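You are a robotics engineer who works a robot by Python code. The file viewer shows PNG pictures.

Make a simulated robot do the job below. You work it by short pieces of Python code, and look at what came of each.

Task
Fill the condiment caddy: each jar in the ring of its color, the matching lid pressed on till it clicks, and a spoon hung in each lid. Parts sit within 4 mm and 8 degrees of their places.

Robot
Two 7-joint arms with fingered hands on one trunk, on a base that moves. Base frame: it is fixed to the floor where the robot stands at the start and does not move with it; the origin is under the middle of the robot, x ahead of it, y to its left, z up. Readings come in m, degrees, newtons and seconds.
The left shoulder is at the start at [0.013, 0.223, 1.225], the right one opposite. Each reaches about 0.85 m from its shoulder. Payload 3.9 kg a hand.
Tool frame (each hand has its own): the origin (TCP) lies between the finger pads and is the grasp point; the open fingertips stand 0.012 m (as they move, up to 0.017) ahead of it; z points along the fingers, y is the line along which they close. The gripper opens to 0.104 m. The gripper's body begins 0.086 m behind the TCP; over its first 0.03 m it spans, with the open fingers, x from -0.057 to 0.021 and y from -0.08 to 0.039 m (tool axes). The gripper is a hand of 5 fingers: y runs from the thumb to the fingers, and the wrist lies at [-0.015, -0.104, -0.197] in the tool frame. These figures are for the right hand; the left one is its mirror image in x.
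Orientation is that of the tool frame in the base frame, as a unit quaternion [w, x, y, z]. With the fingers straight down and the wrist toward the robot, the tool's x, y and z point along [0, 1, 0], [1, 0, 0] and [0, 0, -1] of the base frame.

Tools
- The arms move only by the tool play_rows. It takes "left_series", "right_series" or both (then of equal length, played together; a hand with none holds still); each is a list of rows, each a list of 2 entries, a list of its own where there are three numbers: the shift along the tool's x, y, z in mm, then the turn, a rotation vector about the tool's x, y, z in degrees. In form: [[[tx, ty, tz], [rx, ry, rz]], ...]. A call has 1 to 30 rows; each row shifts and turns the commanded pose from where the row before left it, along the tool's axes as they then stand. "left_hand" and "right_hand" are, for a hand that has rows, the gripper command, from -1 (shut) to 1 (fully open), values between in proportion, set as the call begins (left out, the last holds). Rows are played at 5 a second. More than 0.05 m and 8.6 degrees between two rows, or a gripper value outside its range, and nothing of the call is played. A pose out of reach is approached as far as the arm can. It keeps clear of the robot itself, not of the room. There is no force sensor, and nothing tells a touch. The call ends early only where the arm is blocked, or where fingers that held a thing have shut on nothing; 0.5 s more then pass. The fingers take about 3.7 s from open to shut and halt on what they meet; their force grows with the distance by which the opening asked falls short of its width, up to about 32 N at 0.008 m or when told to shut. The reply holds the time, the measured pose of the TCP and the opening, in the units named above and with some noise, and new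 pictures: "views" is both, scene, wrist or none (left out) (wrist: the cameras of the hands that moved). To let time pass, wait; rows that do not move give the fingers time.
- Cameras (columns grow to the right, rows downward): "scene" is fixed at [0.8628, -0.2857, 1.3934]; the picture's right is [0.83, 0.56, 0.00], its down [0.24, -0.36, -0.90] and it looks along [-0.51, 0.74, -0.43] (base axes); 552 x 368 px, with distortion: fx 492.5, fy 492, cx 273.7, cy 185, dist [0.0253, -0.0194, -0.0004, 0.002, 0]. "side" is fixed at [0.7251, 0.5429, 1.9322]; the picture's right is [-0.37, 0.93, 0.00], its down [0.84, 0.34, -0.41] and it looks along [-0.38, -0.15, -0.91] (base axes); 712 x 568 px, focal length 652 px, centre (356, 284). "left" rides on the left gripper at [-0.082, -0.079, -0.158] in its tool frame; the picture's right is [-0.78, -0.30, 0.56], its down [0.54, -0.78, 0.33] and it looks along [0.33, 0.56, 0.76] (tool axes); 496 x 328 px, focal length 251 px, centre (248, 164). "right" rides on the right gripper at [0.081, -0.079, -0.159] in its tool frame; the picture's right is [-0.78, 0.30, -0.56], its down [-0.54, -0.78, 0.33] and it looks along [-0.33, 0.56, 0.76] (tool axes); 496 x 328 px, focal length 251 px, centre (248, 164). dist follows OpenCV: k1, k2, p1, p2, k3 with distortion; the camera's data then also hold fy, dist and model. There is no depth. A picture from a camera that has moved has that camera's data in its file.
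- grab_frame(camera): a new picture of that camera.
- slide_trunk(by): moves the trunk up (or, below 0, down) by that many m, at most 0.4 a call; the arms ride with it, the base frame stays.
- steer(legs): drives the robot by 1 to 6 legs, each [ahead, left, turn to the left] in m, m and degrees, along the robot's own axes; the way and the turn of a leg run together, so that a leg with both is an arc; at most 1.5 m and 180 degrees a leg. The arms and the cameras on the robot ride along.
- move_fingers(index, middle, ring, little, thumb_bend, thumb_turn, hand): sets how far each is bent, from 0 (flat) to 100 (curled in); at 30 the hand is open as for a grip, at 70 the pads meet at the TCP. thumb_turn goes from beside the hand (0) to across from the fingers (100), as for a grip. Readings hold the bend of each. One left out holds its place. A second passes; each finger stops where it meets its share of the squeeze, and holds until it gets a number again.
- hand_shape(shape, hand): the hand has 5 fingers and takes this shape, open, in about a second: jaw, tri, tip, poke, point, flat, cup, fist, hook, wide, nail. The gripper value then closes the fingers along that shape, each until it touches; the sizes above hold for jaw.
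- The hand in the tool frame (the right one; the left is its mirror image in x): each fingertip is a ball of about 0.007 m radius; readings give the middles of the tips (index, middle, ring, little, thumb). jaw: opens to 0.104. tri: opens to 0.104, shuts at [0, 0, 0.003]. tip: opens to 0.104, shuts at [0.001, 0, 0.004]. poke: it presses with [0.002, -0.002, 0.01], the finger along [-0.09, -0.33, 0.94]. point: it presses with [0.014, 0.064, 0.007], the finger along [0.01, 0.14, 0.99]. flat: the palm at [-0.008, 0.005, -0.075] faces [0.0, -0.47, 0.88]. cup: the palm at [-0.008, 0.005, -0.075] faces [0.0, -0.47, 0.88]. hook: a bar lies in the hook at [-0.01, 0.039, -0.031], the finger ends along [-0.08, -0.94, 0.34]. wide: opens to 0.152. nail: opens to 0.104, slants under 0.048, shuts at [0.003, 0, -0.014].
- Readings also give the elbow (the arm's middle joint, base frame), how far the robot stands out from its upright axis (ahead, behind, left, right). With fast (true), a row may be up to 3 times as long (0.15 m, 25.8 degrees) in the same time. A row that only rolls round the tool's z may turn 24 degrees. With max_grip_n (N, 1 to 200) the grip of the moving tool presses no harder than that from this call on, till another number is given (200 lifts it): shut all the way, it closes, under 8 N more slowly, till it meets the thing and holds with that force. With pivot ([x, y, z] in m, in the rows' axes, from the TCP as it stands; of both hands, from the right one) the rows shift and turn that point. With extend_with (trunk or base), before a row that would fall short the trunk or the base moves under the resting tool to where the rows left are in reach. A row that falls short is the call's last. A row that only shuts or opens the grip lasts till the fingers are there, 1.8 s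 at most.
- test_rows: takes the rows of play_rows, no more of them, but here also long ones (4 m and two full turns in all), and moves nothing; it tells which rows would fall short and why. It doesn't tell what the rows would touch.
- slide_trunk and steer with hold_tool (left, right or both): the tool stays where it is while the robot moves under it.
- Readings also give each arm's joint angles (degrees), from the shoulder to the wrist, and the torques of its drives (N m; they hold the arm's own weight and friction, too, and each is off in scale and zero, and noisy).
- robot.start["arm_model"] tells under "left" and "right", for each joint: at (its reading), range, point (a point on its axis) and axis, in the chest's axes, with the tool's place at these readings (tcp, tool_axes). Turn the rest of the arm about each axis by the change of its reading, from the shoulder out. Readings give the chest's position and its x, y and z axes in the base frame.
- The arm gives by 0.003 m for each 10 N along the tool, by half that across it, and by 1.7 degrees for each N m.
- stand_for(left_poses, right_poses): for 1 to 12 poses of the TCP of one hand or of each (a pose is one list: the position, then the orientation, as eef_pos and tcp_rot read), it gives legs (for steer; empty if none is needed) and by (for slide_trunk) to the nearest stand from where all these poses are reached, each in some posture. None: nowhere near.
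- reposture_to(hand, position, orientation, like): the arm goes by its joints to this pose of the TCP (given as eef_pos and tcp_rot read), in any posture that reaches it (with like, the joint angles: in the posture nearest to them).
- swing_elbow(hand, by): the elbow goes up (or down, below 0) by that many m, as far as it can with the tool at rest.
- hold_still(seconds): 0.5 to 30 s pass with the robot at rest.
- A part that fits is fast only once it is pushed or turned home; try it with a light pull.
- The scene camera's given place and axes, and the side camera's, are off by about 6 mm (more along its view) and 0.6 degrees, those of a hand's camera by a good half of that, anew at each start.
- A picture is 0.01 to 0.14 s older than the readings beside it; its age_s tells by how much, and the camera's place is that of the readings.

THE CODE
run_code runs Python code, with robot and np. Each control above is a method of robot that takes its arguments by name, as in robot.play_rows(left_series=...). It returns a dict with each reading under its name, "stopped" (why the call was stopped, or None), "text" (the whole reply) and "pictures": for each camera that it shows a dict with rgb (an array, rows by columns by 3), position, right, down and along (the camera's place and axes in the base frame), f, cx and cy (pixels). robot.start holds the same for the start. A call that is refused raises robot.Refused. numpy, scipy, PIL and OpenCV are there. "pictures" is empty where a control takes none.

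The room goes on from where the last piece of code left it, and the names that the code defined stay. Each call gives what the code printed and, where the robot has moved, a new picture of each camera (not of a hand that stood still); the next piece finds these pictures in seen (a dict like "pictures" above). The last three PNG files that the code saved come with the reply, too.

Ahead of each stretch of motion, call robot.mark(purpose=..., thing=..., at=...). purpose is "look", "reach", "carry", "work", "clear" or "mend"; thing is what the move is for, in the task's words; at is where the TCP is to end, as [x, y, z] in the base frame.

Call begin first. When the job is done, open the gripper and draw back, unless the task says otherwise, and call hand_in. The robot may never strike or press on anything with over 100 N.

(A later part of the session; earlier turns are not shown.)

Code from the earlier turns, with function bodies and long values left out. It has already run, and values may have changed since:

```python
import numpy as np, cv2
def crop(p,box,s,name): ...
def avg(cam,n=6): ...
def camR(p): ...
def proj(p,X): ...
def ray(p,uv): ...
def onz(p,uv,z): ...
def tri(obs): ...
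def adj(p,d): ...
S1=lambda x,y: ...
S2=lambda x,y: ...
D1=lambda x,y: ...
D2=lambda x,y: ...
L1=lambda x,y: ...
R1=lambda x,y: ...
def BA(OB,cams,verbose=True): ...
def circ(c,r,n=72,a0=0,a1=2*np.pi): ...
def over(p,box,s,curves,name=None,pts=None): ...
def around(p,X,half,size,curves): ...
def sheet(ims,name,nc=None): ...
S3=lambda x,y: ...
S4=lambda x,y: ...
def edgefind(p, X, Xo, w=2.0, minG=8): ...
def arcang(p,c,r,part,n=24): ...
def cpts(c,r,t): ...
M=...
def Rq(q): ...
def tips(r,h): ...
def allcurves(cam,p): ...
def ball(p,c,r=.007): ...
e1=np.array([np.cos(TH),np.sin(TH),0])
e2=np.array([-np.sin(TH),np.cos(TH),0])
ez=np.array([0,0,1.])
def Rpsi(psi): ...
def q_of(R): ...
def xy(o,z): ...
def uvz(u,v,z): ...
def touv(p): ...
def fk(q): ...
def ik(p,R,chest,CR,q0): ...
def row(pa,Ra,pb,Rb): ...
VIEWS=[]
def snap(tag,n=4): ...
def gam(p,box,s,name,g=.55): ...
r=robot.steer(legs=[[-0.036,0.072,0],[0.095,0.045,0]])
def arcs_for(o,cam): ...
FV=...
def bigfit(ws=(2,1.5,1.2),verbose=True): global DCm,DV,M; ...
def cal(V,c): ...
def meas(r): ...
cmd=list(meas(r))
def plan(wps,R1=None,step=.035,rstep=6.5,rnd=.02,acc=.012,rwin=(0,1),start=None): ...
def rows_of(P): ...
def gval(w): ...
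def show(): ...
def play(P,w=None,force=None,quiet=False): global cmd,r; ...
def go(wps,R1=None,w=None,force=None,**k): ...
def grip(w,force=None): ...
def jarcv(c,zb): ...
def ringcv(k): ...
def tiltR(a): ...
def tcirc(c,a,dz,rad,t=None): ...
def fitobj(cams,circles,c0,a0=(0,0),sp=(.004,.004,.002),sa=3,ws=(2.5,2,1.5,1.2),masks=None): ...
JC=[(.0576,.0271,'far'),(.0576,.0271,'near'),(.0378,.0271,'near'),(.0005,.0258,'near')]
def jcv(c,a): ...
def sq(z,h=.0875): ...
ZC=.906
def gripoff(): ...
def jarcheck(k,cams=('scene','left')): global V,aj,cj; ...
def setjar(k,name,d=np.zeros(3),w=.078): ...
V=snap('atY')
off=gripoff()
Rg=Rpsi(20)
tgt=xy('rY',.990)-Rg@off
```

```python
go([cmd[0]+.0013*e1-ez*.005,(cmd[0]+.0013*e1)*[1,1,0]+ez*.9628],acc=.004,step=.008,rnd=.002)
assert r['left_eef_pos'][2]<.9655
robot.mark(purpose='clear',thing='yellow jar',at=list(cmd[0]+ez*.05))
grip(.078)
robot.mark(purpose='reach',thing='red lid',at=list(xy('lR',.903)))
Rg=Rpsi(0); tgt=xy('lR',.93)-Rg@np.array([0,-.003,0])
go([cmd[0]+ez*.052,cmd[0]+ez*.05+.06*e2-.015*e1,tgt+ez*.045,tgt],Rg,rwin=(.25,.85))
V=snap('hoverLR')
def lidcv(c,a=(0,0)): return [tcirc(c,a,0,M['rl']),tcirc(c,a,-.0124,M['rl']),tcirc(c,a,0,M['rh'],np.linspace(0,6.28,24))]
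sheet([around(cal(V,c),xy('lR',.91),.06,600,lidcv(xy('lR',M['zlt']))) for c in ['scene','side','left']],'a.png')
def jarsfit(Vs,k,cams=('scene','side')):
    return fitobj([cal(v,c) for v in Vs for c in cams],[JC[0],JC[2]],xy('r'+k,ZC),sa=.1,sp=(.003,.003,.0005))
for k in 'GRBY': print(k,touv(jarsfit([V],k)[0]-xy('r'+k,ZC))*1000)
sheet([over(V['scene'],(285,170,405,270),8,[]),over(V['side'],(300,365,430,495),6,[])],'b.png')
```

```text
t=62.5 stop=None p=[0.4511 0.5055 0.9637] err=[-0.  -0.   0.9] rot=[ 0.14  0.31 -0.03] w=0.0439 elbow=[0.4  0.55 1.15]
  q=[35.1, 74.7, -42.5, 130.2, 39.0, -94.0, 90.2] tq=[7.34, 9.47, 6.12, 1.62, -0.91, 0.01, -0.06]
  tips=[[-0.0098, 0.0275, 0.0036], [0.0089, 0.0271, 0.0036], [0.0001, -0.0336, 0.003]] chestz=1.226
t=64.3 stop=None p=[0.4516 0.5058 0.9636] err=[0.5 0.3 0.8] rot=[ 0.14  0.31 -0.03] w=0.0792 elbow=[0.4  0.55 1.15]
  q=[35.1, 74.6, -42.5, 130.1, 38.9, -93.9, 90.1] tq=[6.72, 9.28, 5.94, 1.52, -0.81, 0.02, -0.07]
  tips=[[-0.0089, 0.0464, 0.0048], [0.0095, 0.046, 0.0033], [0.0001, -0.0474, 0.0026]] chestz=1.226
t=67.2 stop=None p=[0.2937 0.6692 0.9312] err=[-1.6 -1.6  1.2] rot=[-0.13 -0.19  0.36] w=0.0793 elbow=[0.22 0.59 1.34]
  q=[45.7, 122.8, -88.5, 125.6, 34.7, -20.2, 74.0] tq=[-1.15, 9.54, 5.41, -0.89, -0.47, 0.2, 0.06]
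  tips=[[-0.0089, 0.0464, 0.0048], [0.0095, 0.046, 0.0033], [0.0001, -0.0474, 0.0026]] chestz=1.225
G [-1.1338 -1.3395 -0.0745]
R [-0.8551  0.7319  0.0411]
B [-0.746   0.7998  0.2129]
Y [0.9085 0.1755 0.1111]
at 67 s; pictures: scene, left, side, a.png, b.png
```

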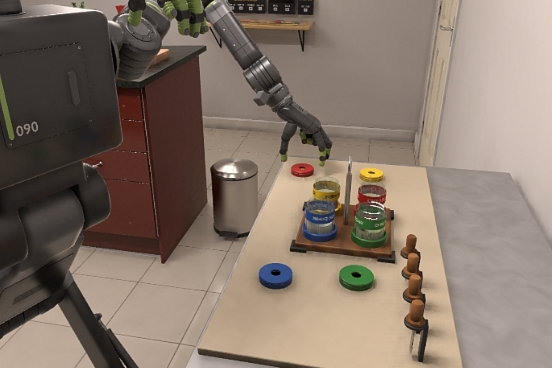

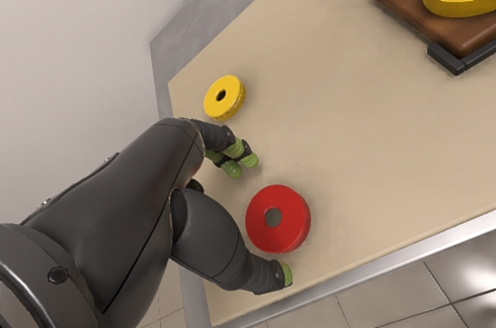

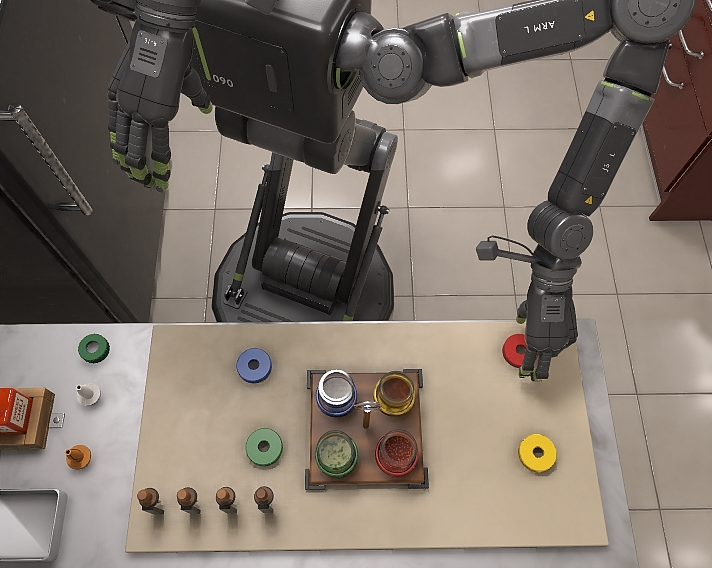

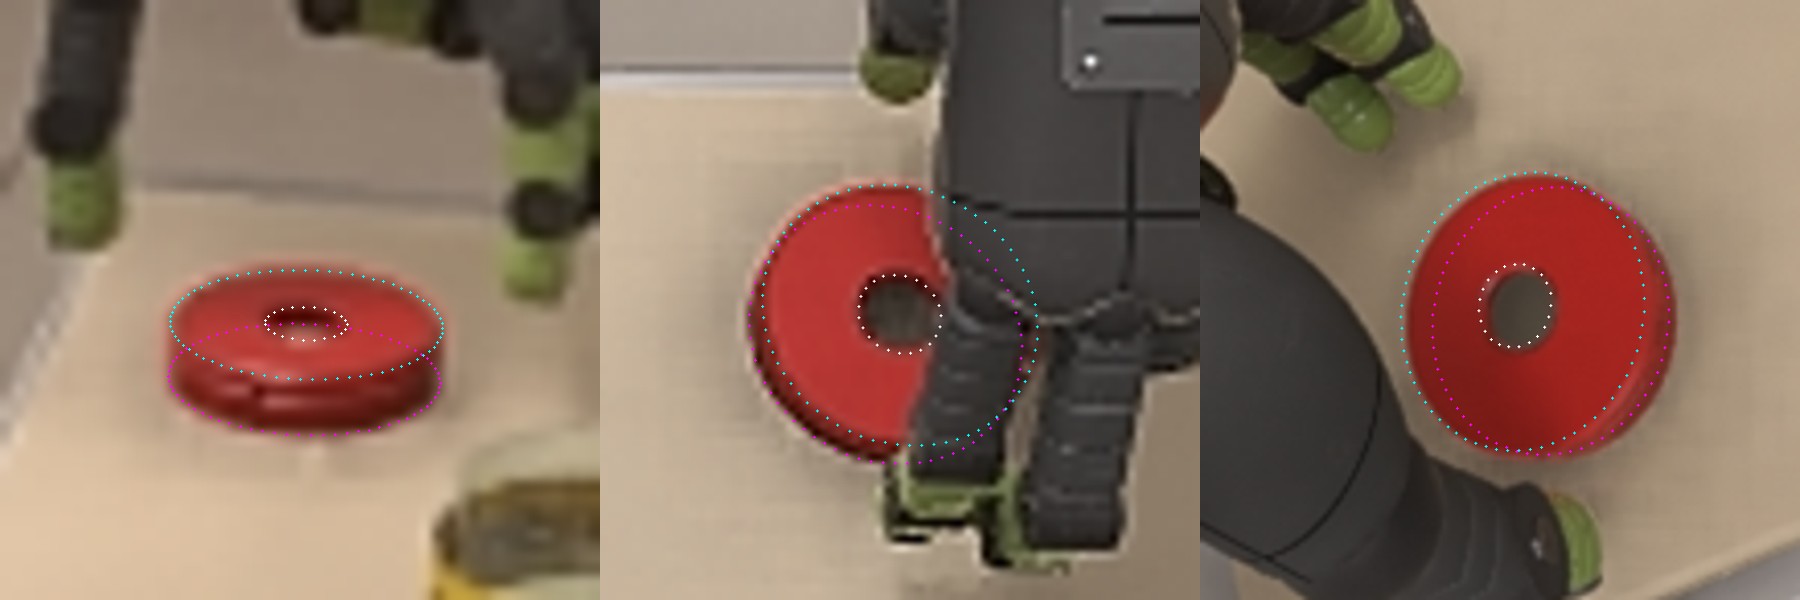

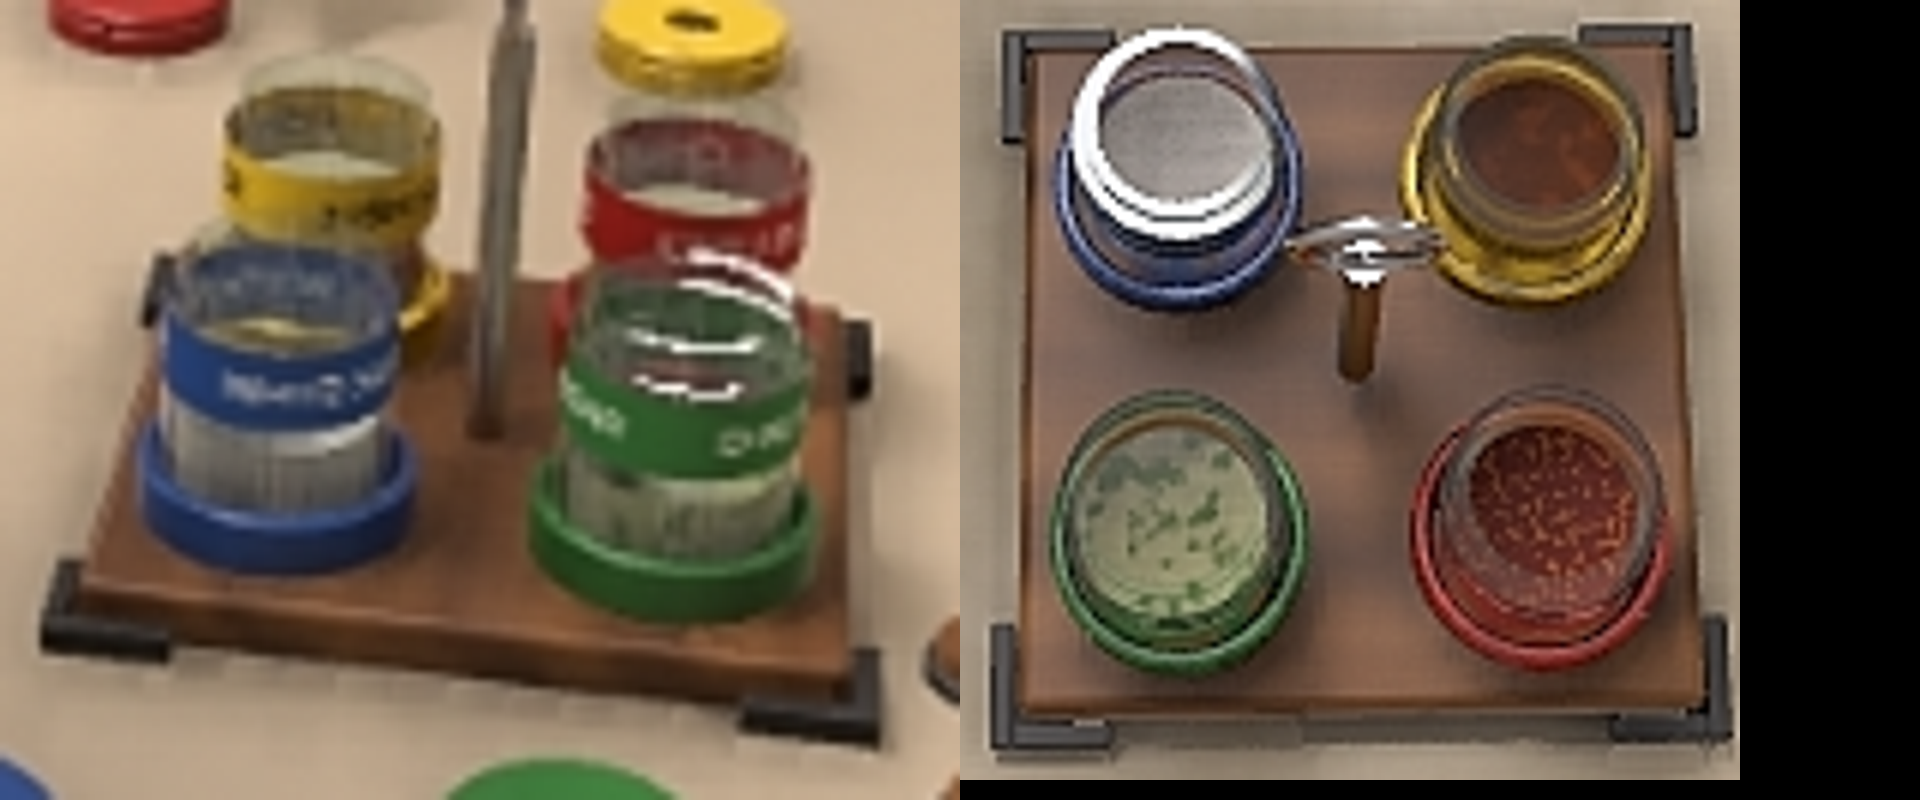

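```python
VJ=V
FV.append(('left',V['left'],'lR lY')); bigfit((2,1.5),verbose=False)
print({k:round(float(M[k]),4) for k in ['zb','zlt','zlb','rl','lRx','lRy','lYx','lYy']})
ims=[]
for v in [VIEWS[i] for i in range(len(VIEWS)) if VIEWS[i]['tag'] in('hoverLR','hoverG','atB')]:
    p=cal(v,'scene'); T=tips(v['r'],'left'); ims.append(around(p,np.array(v['r']['left_eef_pos']),.065,600,[ball(p,T[i]) for i in (0,1,4)]))
sheet(ims,'a.png')
JP={k:jarsfit([VJ],k)[0] for k in 'GRBY'}
v=[x for x in VIEWS if x['tag']=='atB'][0]; c=JP['R']
sheet([around(cal(v,'left'),c+ez*.04,.055,700,cv) for cv in ([tcirc(c,(0,0),.0576,.0271),tcirc(c,(0,0),.066,.0245)],[])],'b.png')
```

```text
{'zb': 0.89, 'zlt': 0.9051, 'zlb': 0.8926, 'rl': 0.0281, 'lRx': 0.292, 'lRy': 0.6689, 'lYx': 0.444, 'lYy': 0.7411}
at 67 s; pictures: a.png, b.png
```

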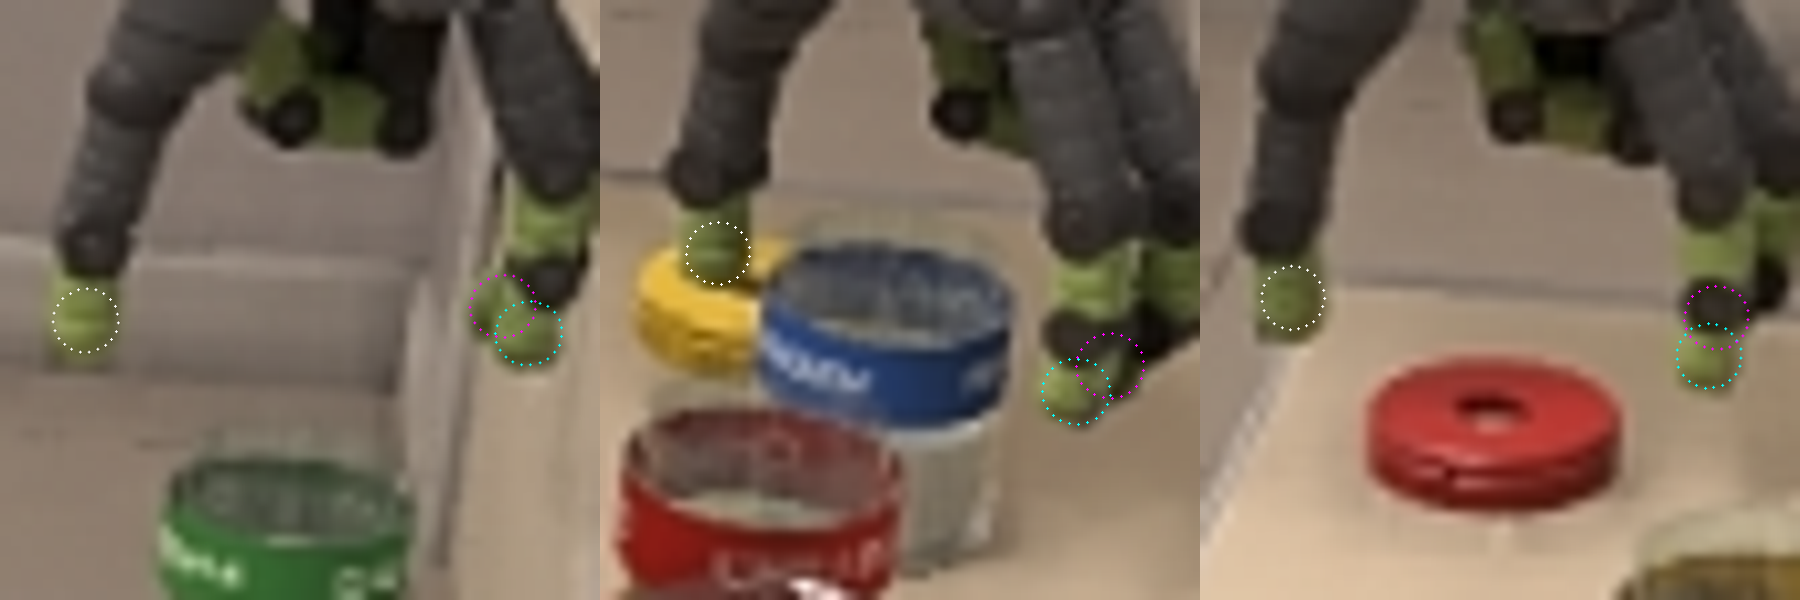

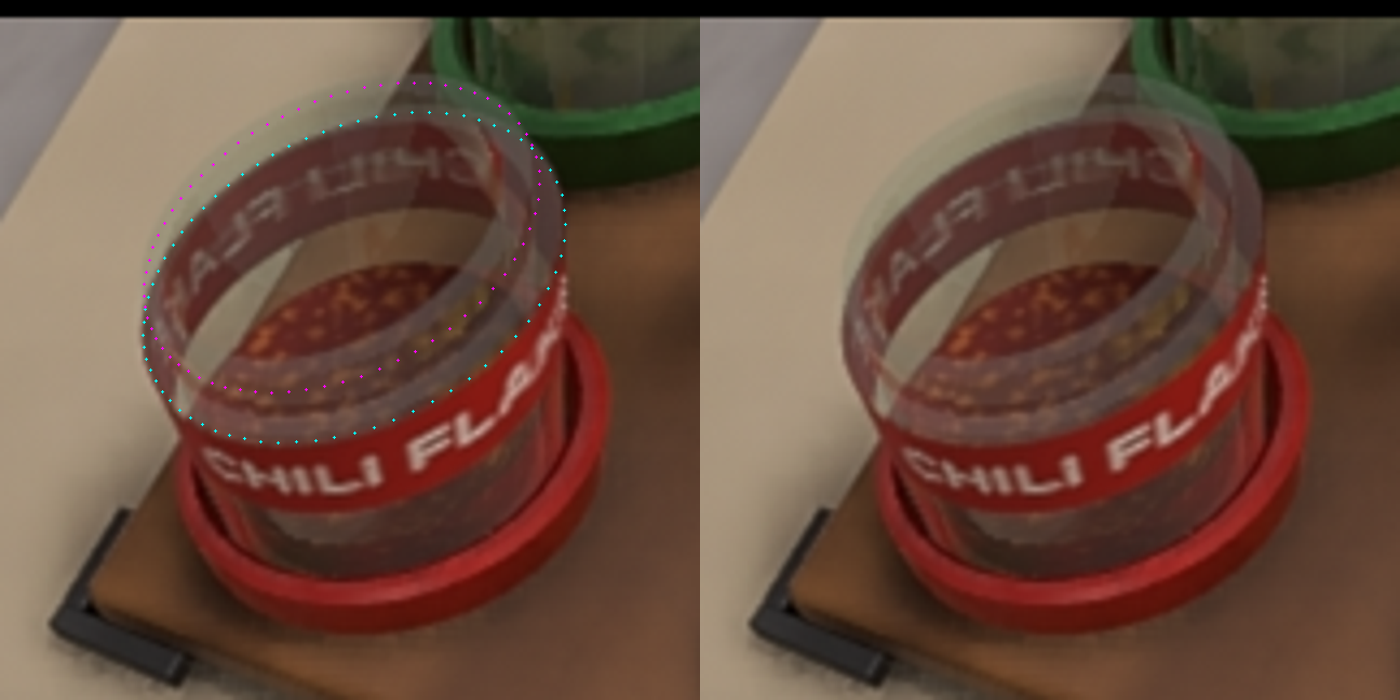

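```python
go([xy('lR',.902)-Rg@np.array([0,-.004,0])+[.0007,.0007,0]],acc=.006,step=.012)
grip(0,force=24)
V=snap('gripLR')
LC=[(0,.0283,'far'),(-.0124,.0283,'near'),(0,.0084,'near')]
cl,al=fitobj([cal(V,x) for x in ('scene','left')],LC,xy('lR',M['zlt']))
p,R=meas(r); print(cl,np.degrees(al),R.T@(cl-p))
sheet([around(cal(V,c),xy('lR',.91),.06,600,cv) for cv in (lidcv(cl,al),[]) for c in ['scene','side','left']],'a.png',3)
```

```text
t=68.5 stop=None p=[0.2954 0.6699 0.904 ] err=[-0.9 -1.2  2. ] rot=[ 0.16 -0.38  0.36] w=0.0785 elbow=[0.23 0.6  1.31]
  q=[51.6, 119.0, -95.5, 123.5, 28.4, -21.7, 76.9] tq=[-2.12, 7.68, 2.63, 0.12, -0.11, -0.03, 0.01]
  tips=[[-0.0089, 0.0464, 0.0048], [0.0092, 0.0447, 0.0041], [0.0001, -0.0474, 0.0026]] chestz=1.2252
t=71.9 stop=None p=[0.2956 0.6701 0.9043] err=[-0.7 -1.   2.3] rot=[-0.03 -0.25  0.36] w=0.0446 elbow=[0.23 0.6  1.31]
  q=[50.9, 119.0, -94.9, 123.3, 29.2, -21.5, 76.7] tq=[-3.22, 7.18, 2.54, 0.2, -0.09, -0.08, -0.22]
  tips=[[-0.0098, 0.0284, 0.0044], [0.0101, 0.0288, 0.0029], [0.0005, -0.0356, 0.0031]] chestz=1.2251
[0.2942 0.6702 0.9056] [-0.7647  1.2411] [ 0.0007 -0.0013 -0.0013]
at 72 s; pictures: scene, left, side, a.png
```

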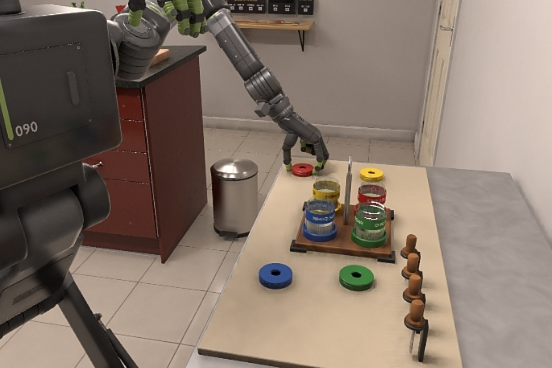

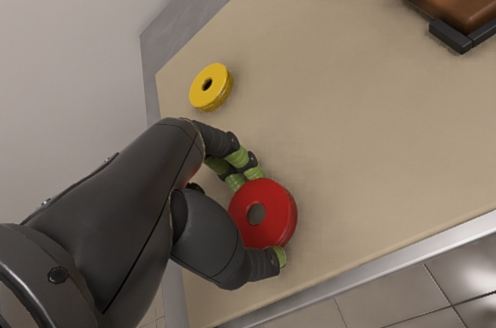

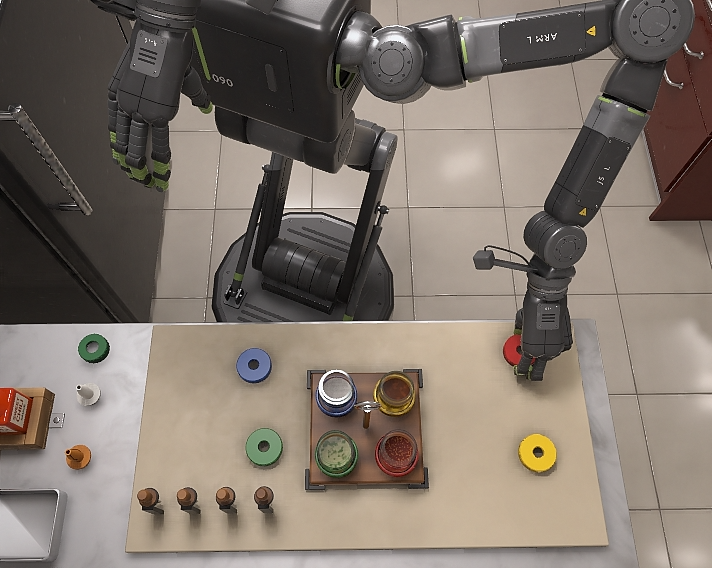

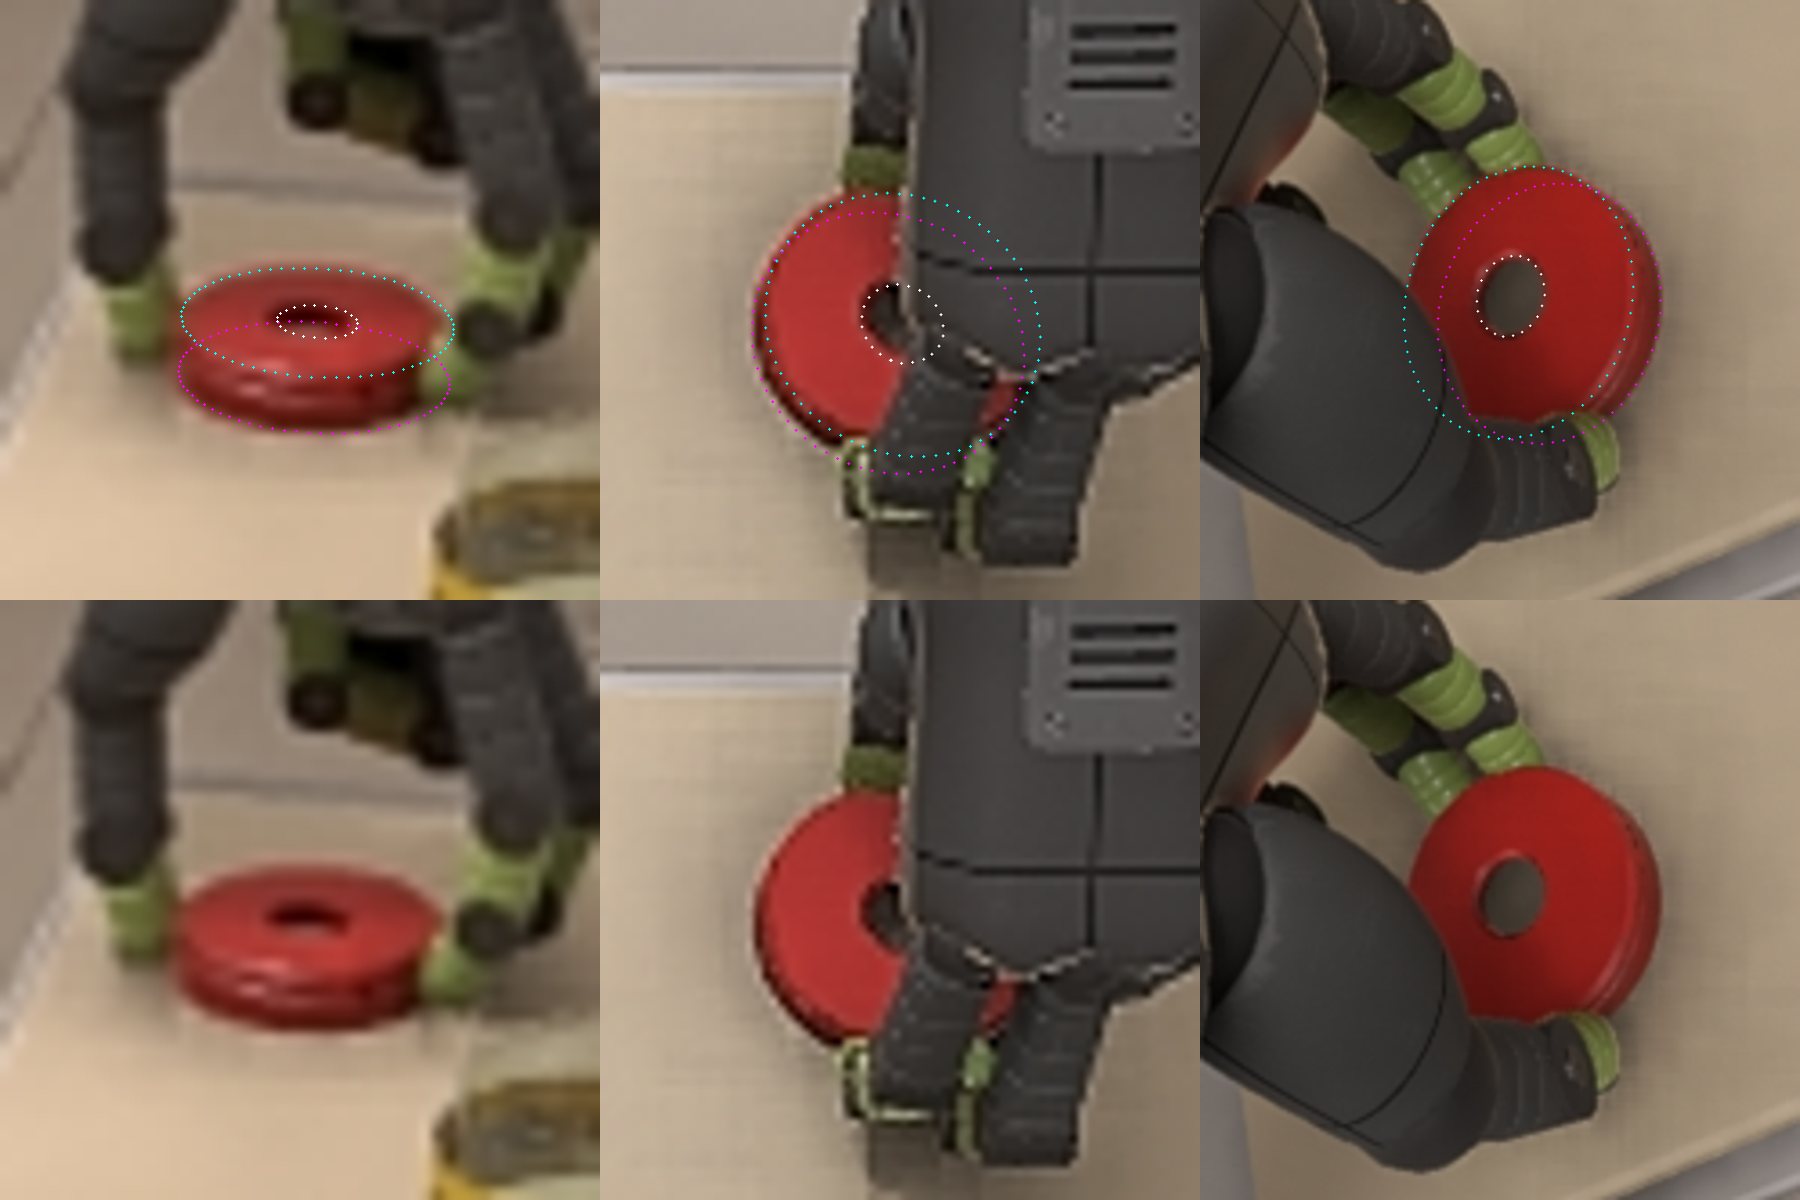

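```python
off=np.array([0,-.003,-.001])
Rg=Rpsi(-30); tgt=JP['R']*[1,1,0]+ez*.993-Rg@off
robot.mark(purpose='carry',thing='red lid',at=list(tgt*[1,1,0]+ez*.978))
go([cmd[0]+ez*.06,uvz(.65,.40,1.015),tgt+ez*.025+.008*e2,tgt],Rg,rwin=(.15,.75))
def rimcv(k): return [tcirc(JP[k],(0,0),.066,.0255),tcirc(JP[k],(0,0),.0576,.0271),tcirc(JP[k],(0,0),.0378,.0271)]
def lidcheck(k,cams=('scene','side','left'),c0=None):
    global V,cl,al
    V=snap('lid'+k); p,R=meas(r); c=p+R@off if c0 is None else c0
    cl,al=fitobj([cal(V,x) for x in cams],LC,c,sp=(.002,.002,.001))
    print('lid-jar uv',touv(cl-JP[k])*1000,'top z',cl[2].round(4),'lean deg uv',np.degrees(touv(tiltR(al)@ez))[:2],'in hand',(R.T@(cl-p)*1000).round(1))
    sheet([around(cal(V,cm),JP[k]+ez*.066,.055,600,cv) for cv in (lidcv(cl,al)+rimcv(k),[]) for cm in ['scene','side','left']],'a.png',3)
lidcheck('R')
```

```text
t=75.0 stop=None p=[0.5338 0.5386 0.9919] err=[-0.7  0.5 -0.1] rot=[ 0.08 -0.09  0.3 ] w=0.0433 elbow=[0.44 0.42 1.42]
  q=[-32.7, 140.9, -12.1, 106.4, 56.0, 2.7, 78.0] tq=[10.63, 8.16, 3.47, -3.2, -0.17, 0.1, -0.09]
  tips=[[-0.0098, 0.0284, 0.0044], [0.0073, 0.0292, 0.0036], [0.0005, -0.0346, 0.003]] chestz=1.2261
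lid-jar uv [ 0.3418  0.1182 85.8252] top z 0.9919 lean deg uv [ 0.966  -0.7483] in hand [-0.1 -2.   0. ]
at 75 s; pictures: scene, left, side, a.png
```

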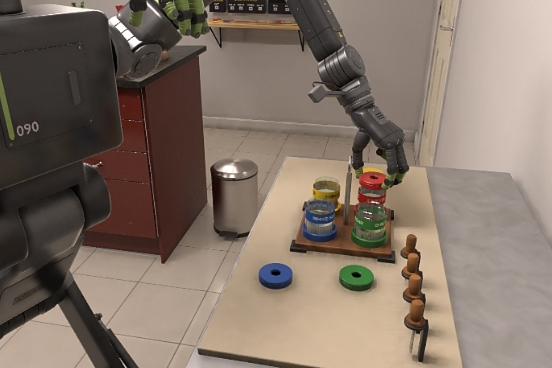

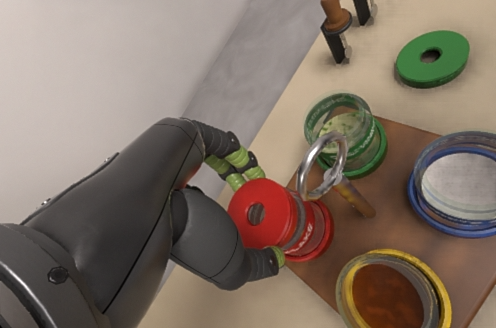

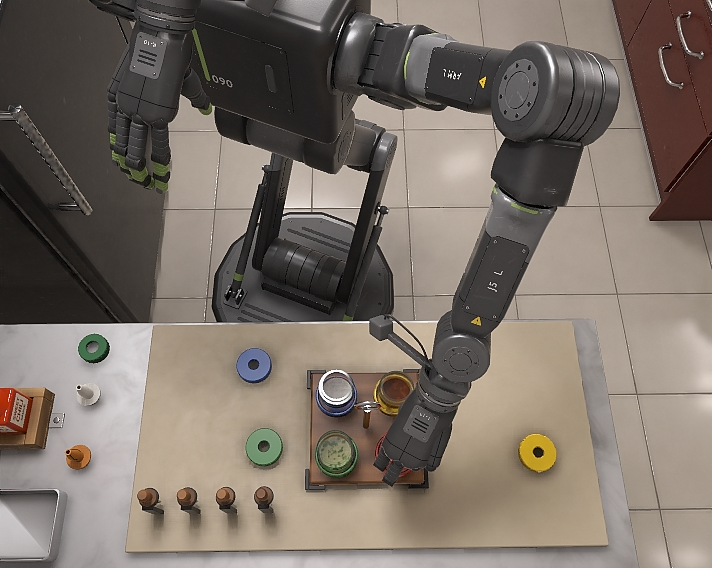

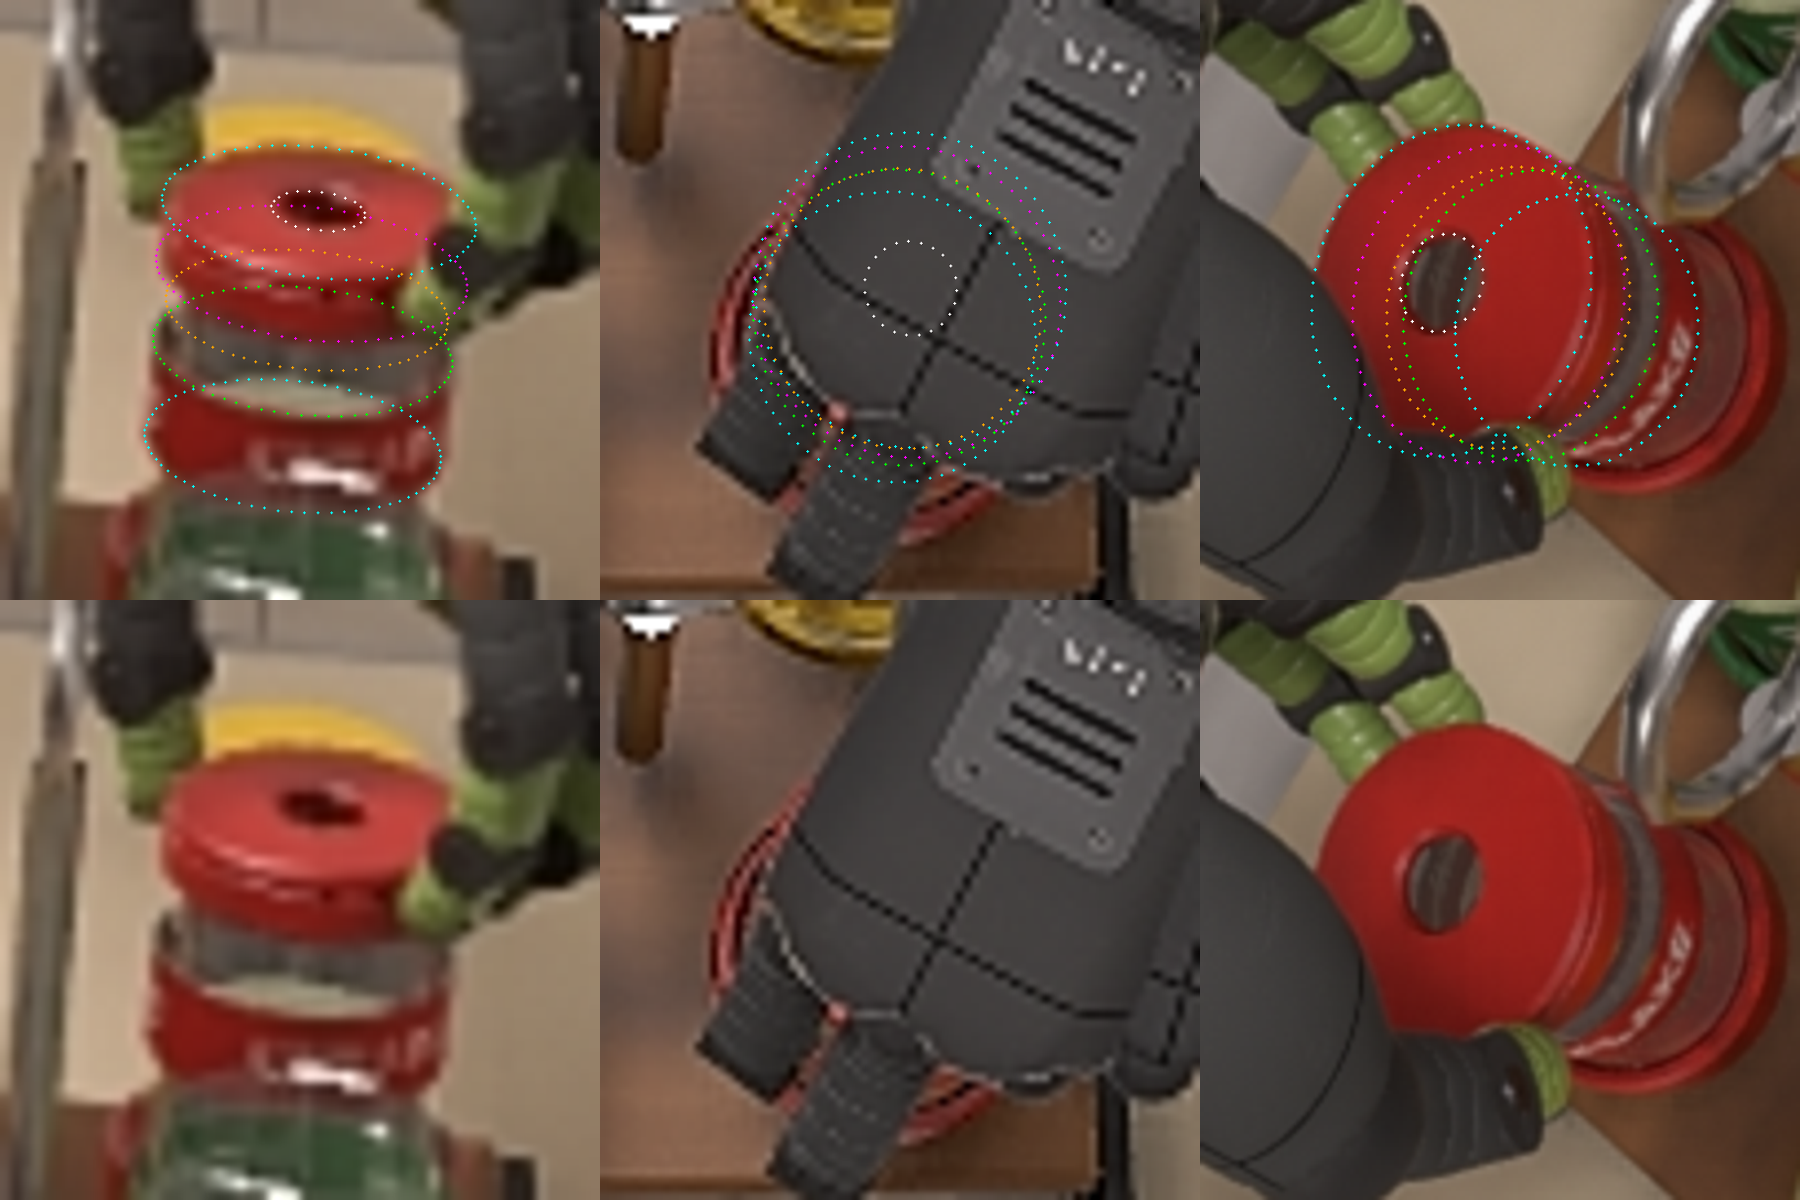

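```python
def jac(rr):
    q=np.array(rr['left_joint angles']); CR=np.array(rr['chest axes']).T; p0=fk(q)[0]
    return CR@np.stack([(fk(q+np.eye(7)[i]*.01)[0]-p0)/np.radians(.01) for i in range(7)],1)
def force(r0,r1):
    dt=np.array(r1['left_joint torques'])-np.array(r0['left_joint torques']); W=1/np.array([.7,.7,.6,.5,.15,.15,.1])
    return -np.linalg.lstsq(jac(r1).T*W[:,None],dt*W,rcond=None)[0]
rfree=r
robot.mark(purpose='work',thing='red lid',at=list(cmd[0]*[1,1,0]+ez*.975))
go([cmd[0]-ez*.011],acc=.003,step=.004); print('F',force(rfree,r).round(1))
off=np.array([0,-.002,0]); lidcheck('R',('scene','left'))
```

```text
t=76.3 stop=None p=[0.5349 0.5385 0.9811] err=[0.4 0.4 0.1] rot=[-0.   0.   0.3] w=0.0432 elbow=[0.44 0.43 1.41]
  q=[-34.0, 138.5, -10.2, 106.1, 55.3, 0.7, 76.9] tq=[10.04, 8.9, 3.54, -2.88, -0.18, 0.07, -0.15]
  tips=[[-0.0098, 0.0284, 0.0044], [0.0081, 0.0288, 0.0041], [0.0005, -0.0346, 0.003]] chestz=1.2261
F [-0.1  0.1  0.9]
lid-jar uv [ 2.3321  0.9978 74.9584] top z 0.981 lean deg uv [ 1.446  -0.3891] in hand [ 1.6 -1.9  0.1]
at 76 s; pictures: scene, left, side, a.png
```

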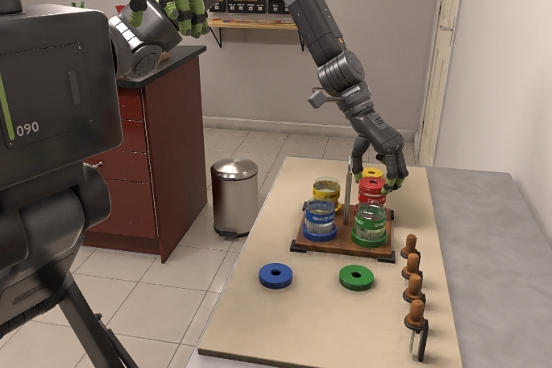

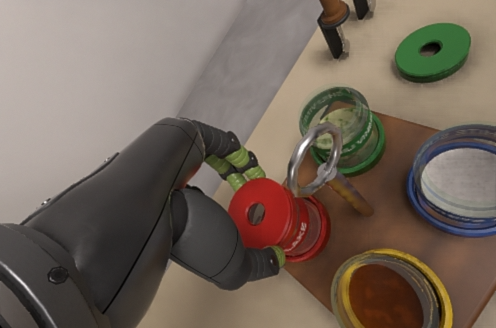

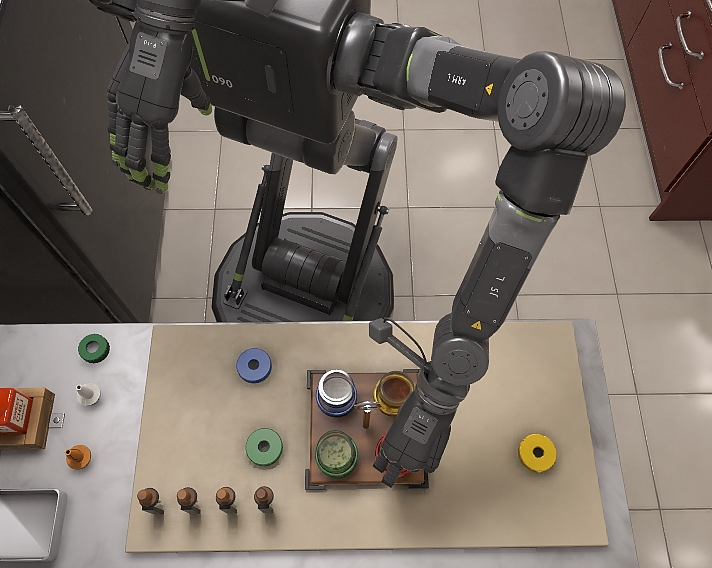

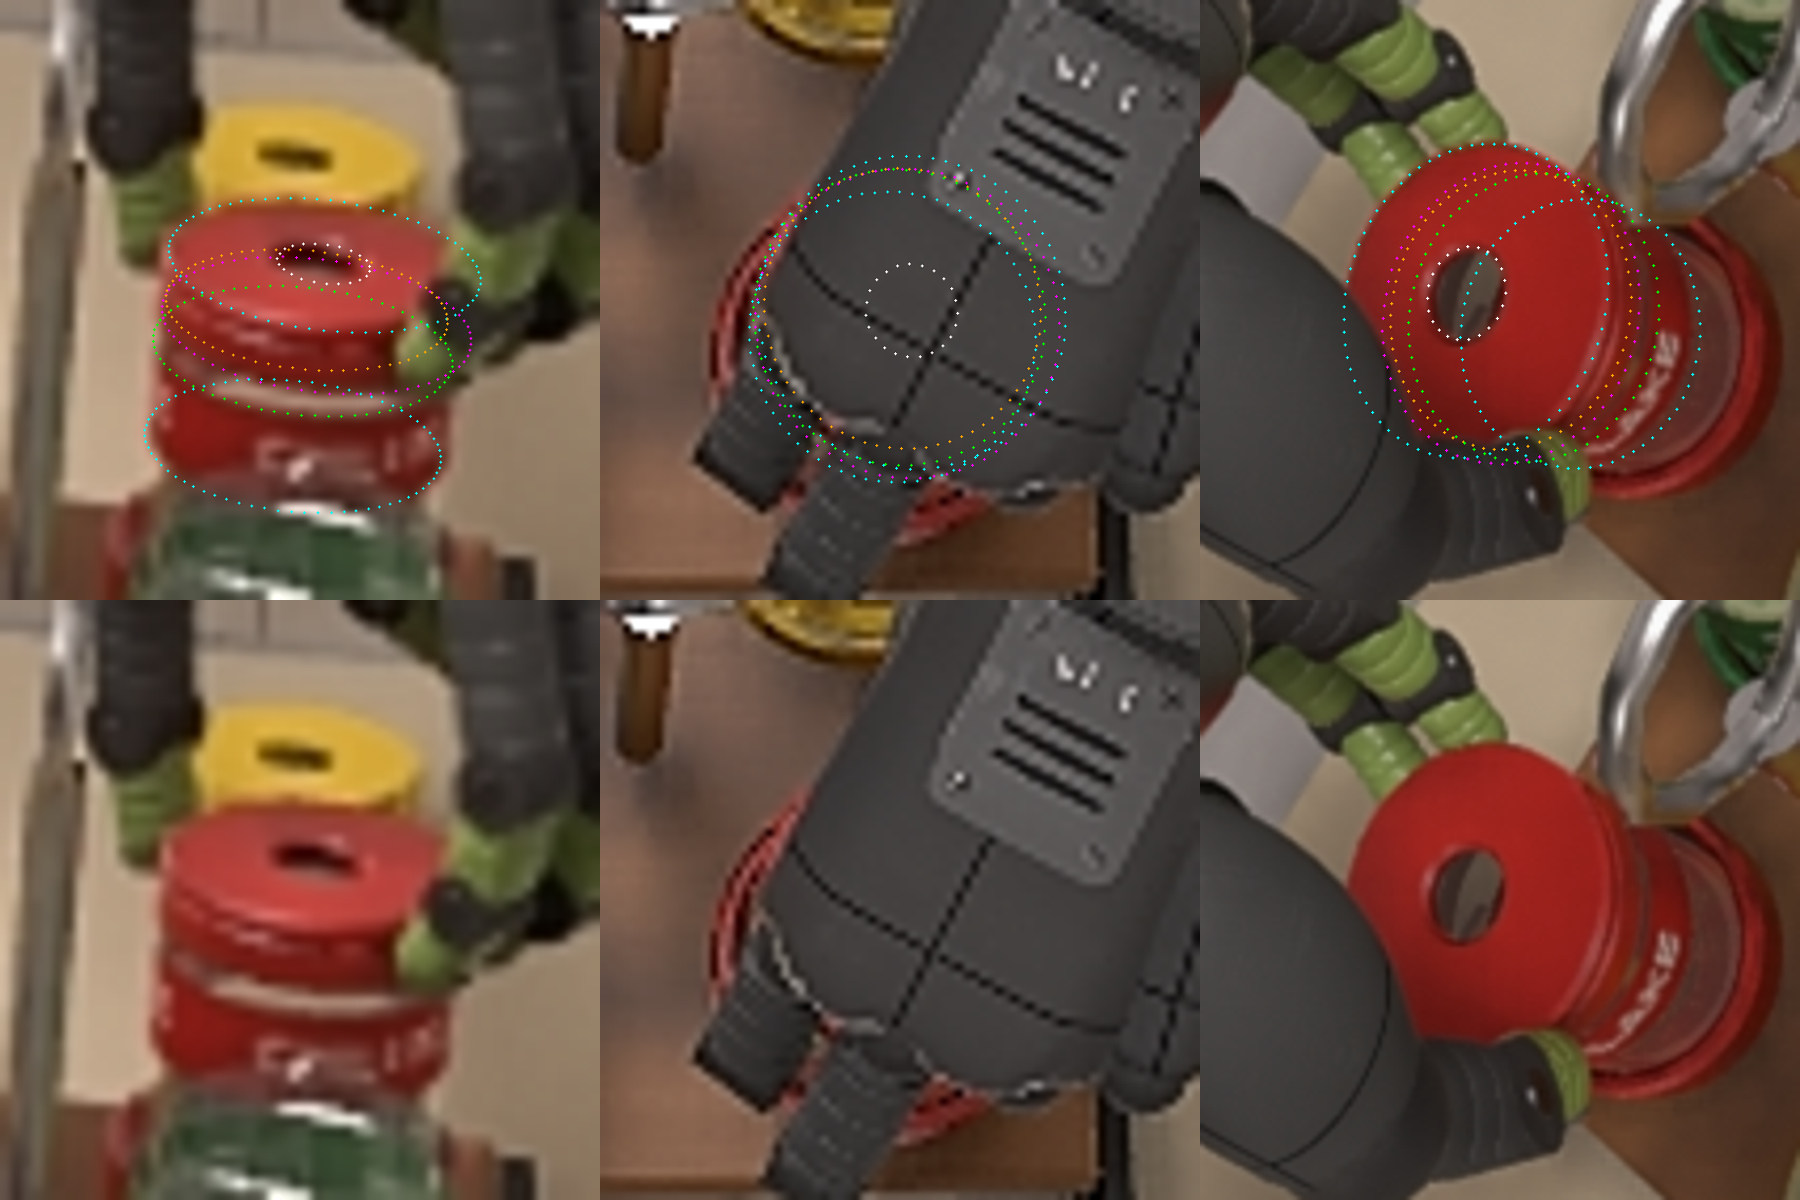

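```python
rfree=r; strip=[around(cal(V,'scene'),JP['R']+ez*.066,.045,450,[])]; strip2=[around(cal(V,'left'),JP['R']+ez*.066,.045,450,[])]
for dz in (.005,.004,.003):
    go([cmd[0]-ez*dz],acc=.003,step=.003); F=force(rfree,r); print('F',F.round(1))
    V=snap('press'); c_,a_=fitobj([cal(V,'scene')],LC,np.r_[JP['R'][:2],r['left_eef_pos'][2]],sp=(.0005,.0005,.003),sa=1); print('lid top',c_[2])
    strip.append(around(cal(V,'scene'),JP['R']+ez*.066,.045,450,[])); strip2.append(around(cal(V,'left'),JP['R']+ez*.066,.045,450,[]))
    if F[2]>16: break
sheet(strip+strip2,'a.png',len(strip))
```

```text
t=77.1 stop=None p=[0.535  0.5368 0.979 ] err=[ 0.5 -1.3  3. ] rot=[ 0.08 -0.09  0.14] w=0.0434 elbow=[0.44 0.43 1.41]
  q=[-34.3, 137.4, -9.4, 106.1, 54.9, -0.1, 76.4] tq=[7.63, 7.71, 2.32, -2.37, -0.3, -0.23, -0.18]
  tips=[[-0.0098, 0.0284, 0.0044], [0.0081, 0.0286, 0.0033], [0.0005, -0.0346, 0.003]] chestz=1.2253
F [-1.6 -0.5  6.4]
lid top 0.9800672733952687
t=77.9 stop=None p=[0.5359 0.5371 0.9791] err=[ 1.4 -1.   7.1] rot=[-0.02 -0.32  0.21] w=0.0435 elbow=[0.44 0.44 1.41]
  q=[-34.8, 137.1, -8.9, 105.7, 54.8, -0.2, 76.3] tq=[4.52, 7.47, 0.35, -1.33, -0.07, -0.22, -0.09]
  tips=[[-0.0098, 0.0284, 0.0044], [0.0072, 0.0277, 0.0037], [0.0, -0.0347, 0.0031]] chestz=1.2244
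F [-2.2  0.4 13.1]
lid top 0.9800056605865157
t=78.6 stop=None p=[0.5348 0.5375 0.9754] err=[ 0.3 -0.6  6.4] rot=[ 0.13 -0.5   0.05] w=0.0437 elbow=[0.45 0.44 1.41]
  q=[-35.0, 136.5, -8.5, 105.6, 54.6, -0.6, 76.0] tq=[3.72, 6.49, -0.07, 0.31, -0.18, -0.4, -0.19]
  tips=[[-0.0098, 0.0265, 0.0029], [0.0088, 0.0282, 0.0035], [0.0, -0.0347, 0.0031]] chestz=1.2244
F [ 1.8  0.3 13.1]
lid top 0.9773329776305615
at 79 s; pictures: scene, left, side, a.png
```

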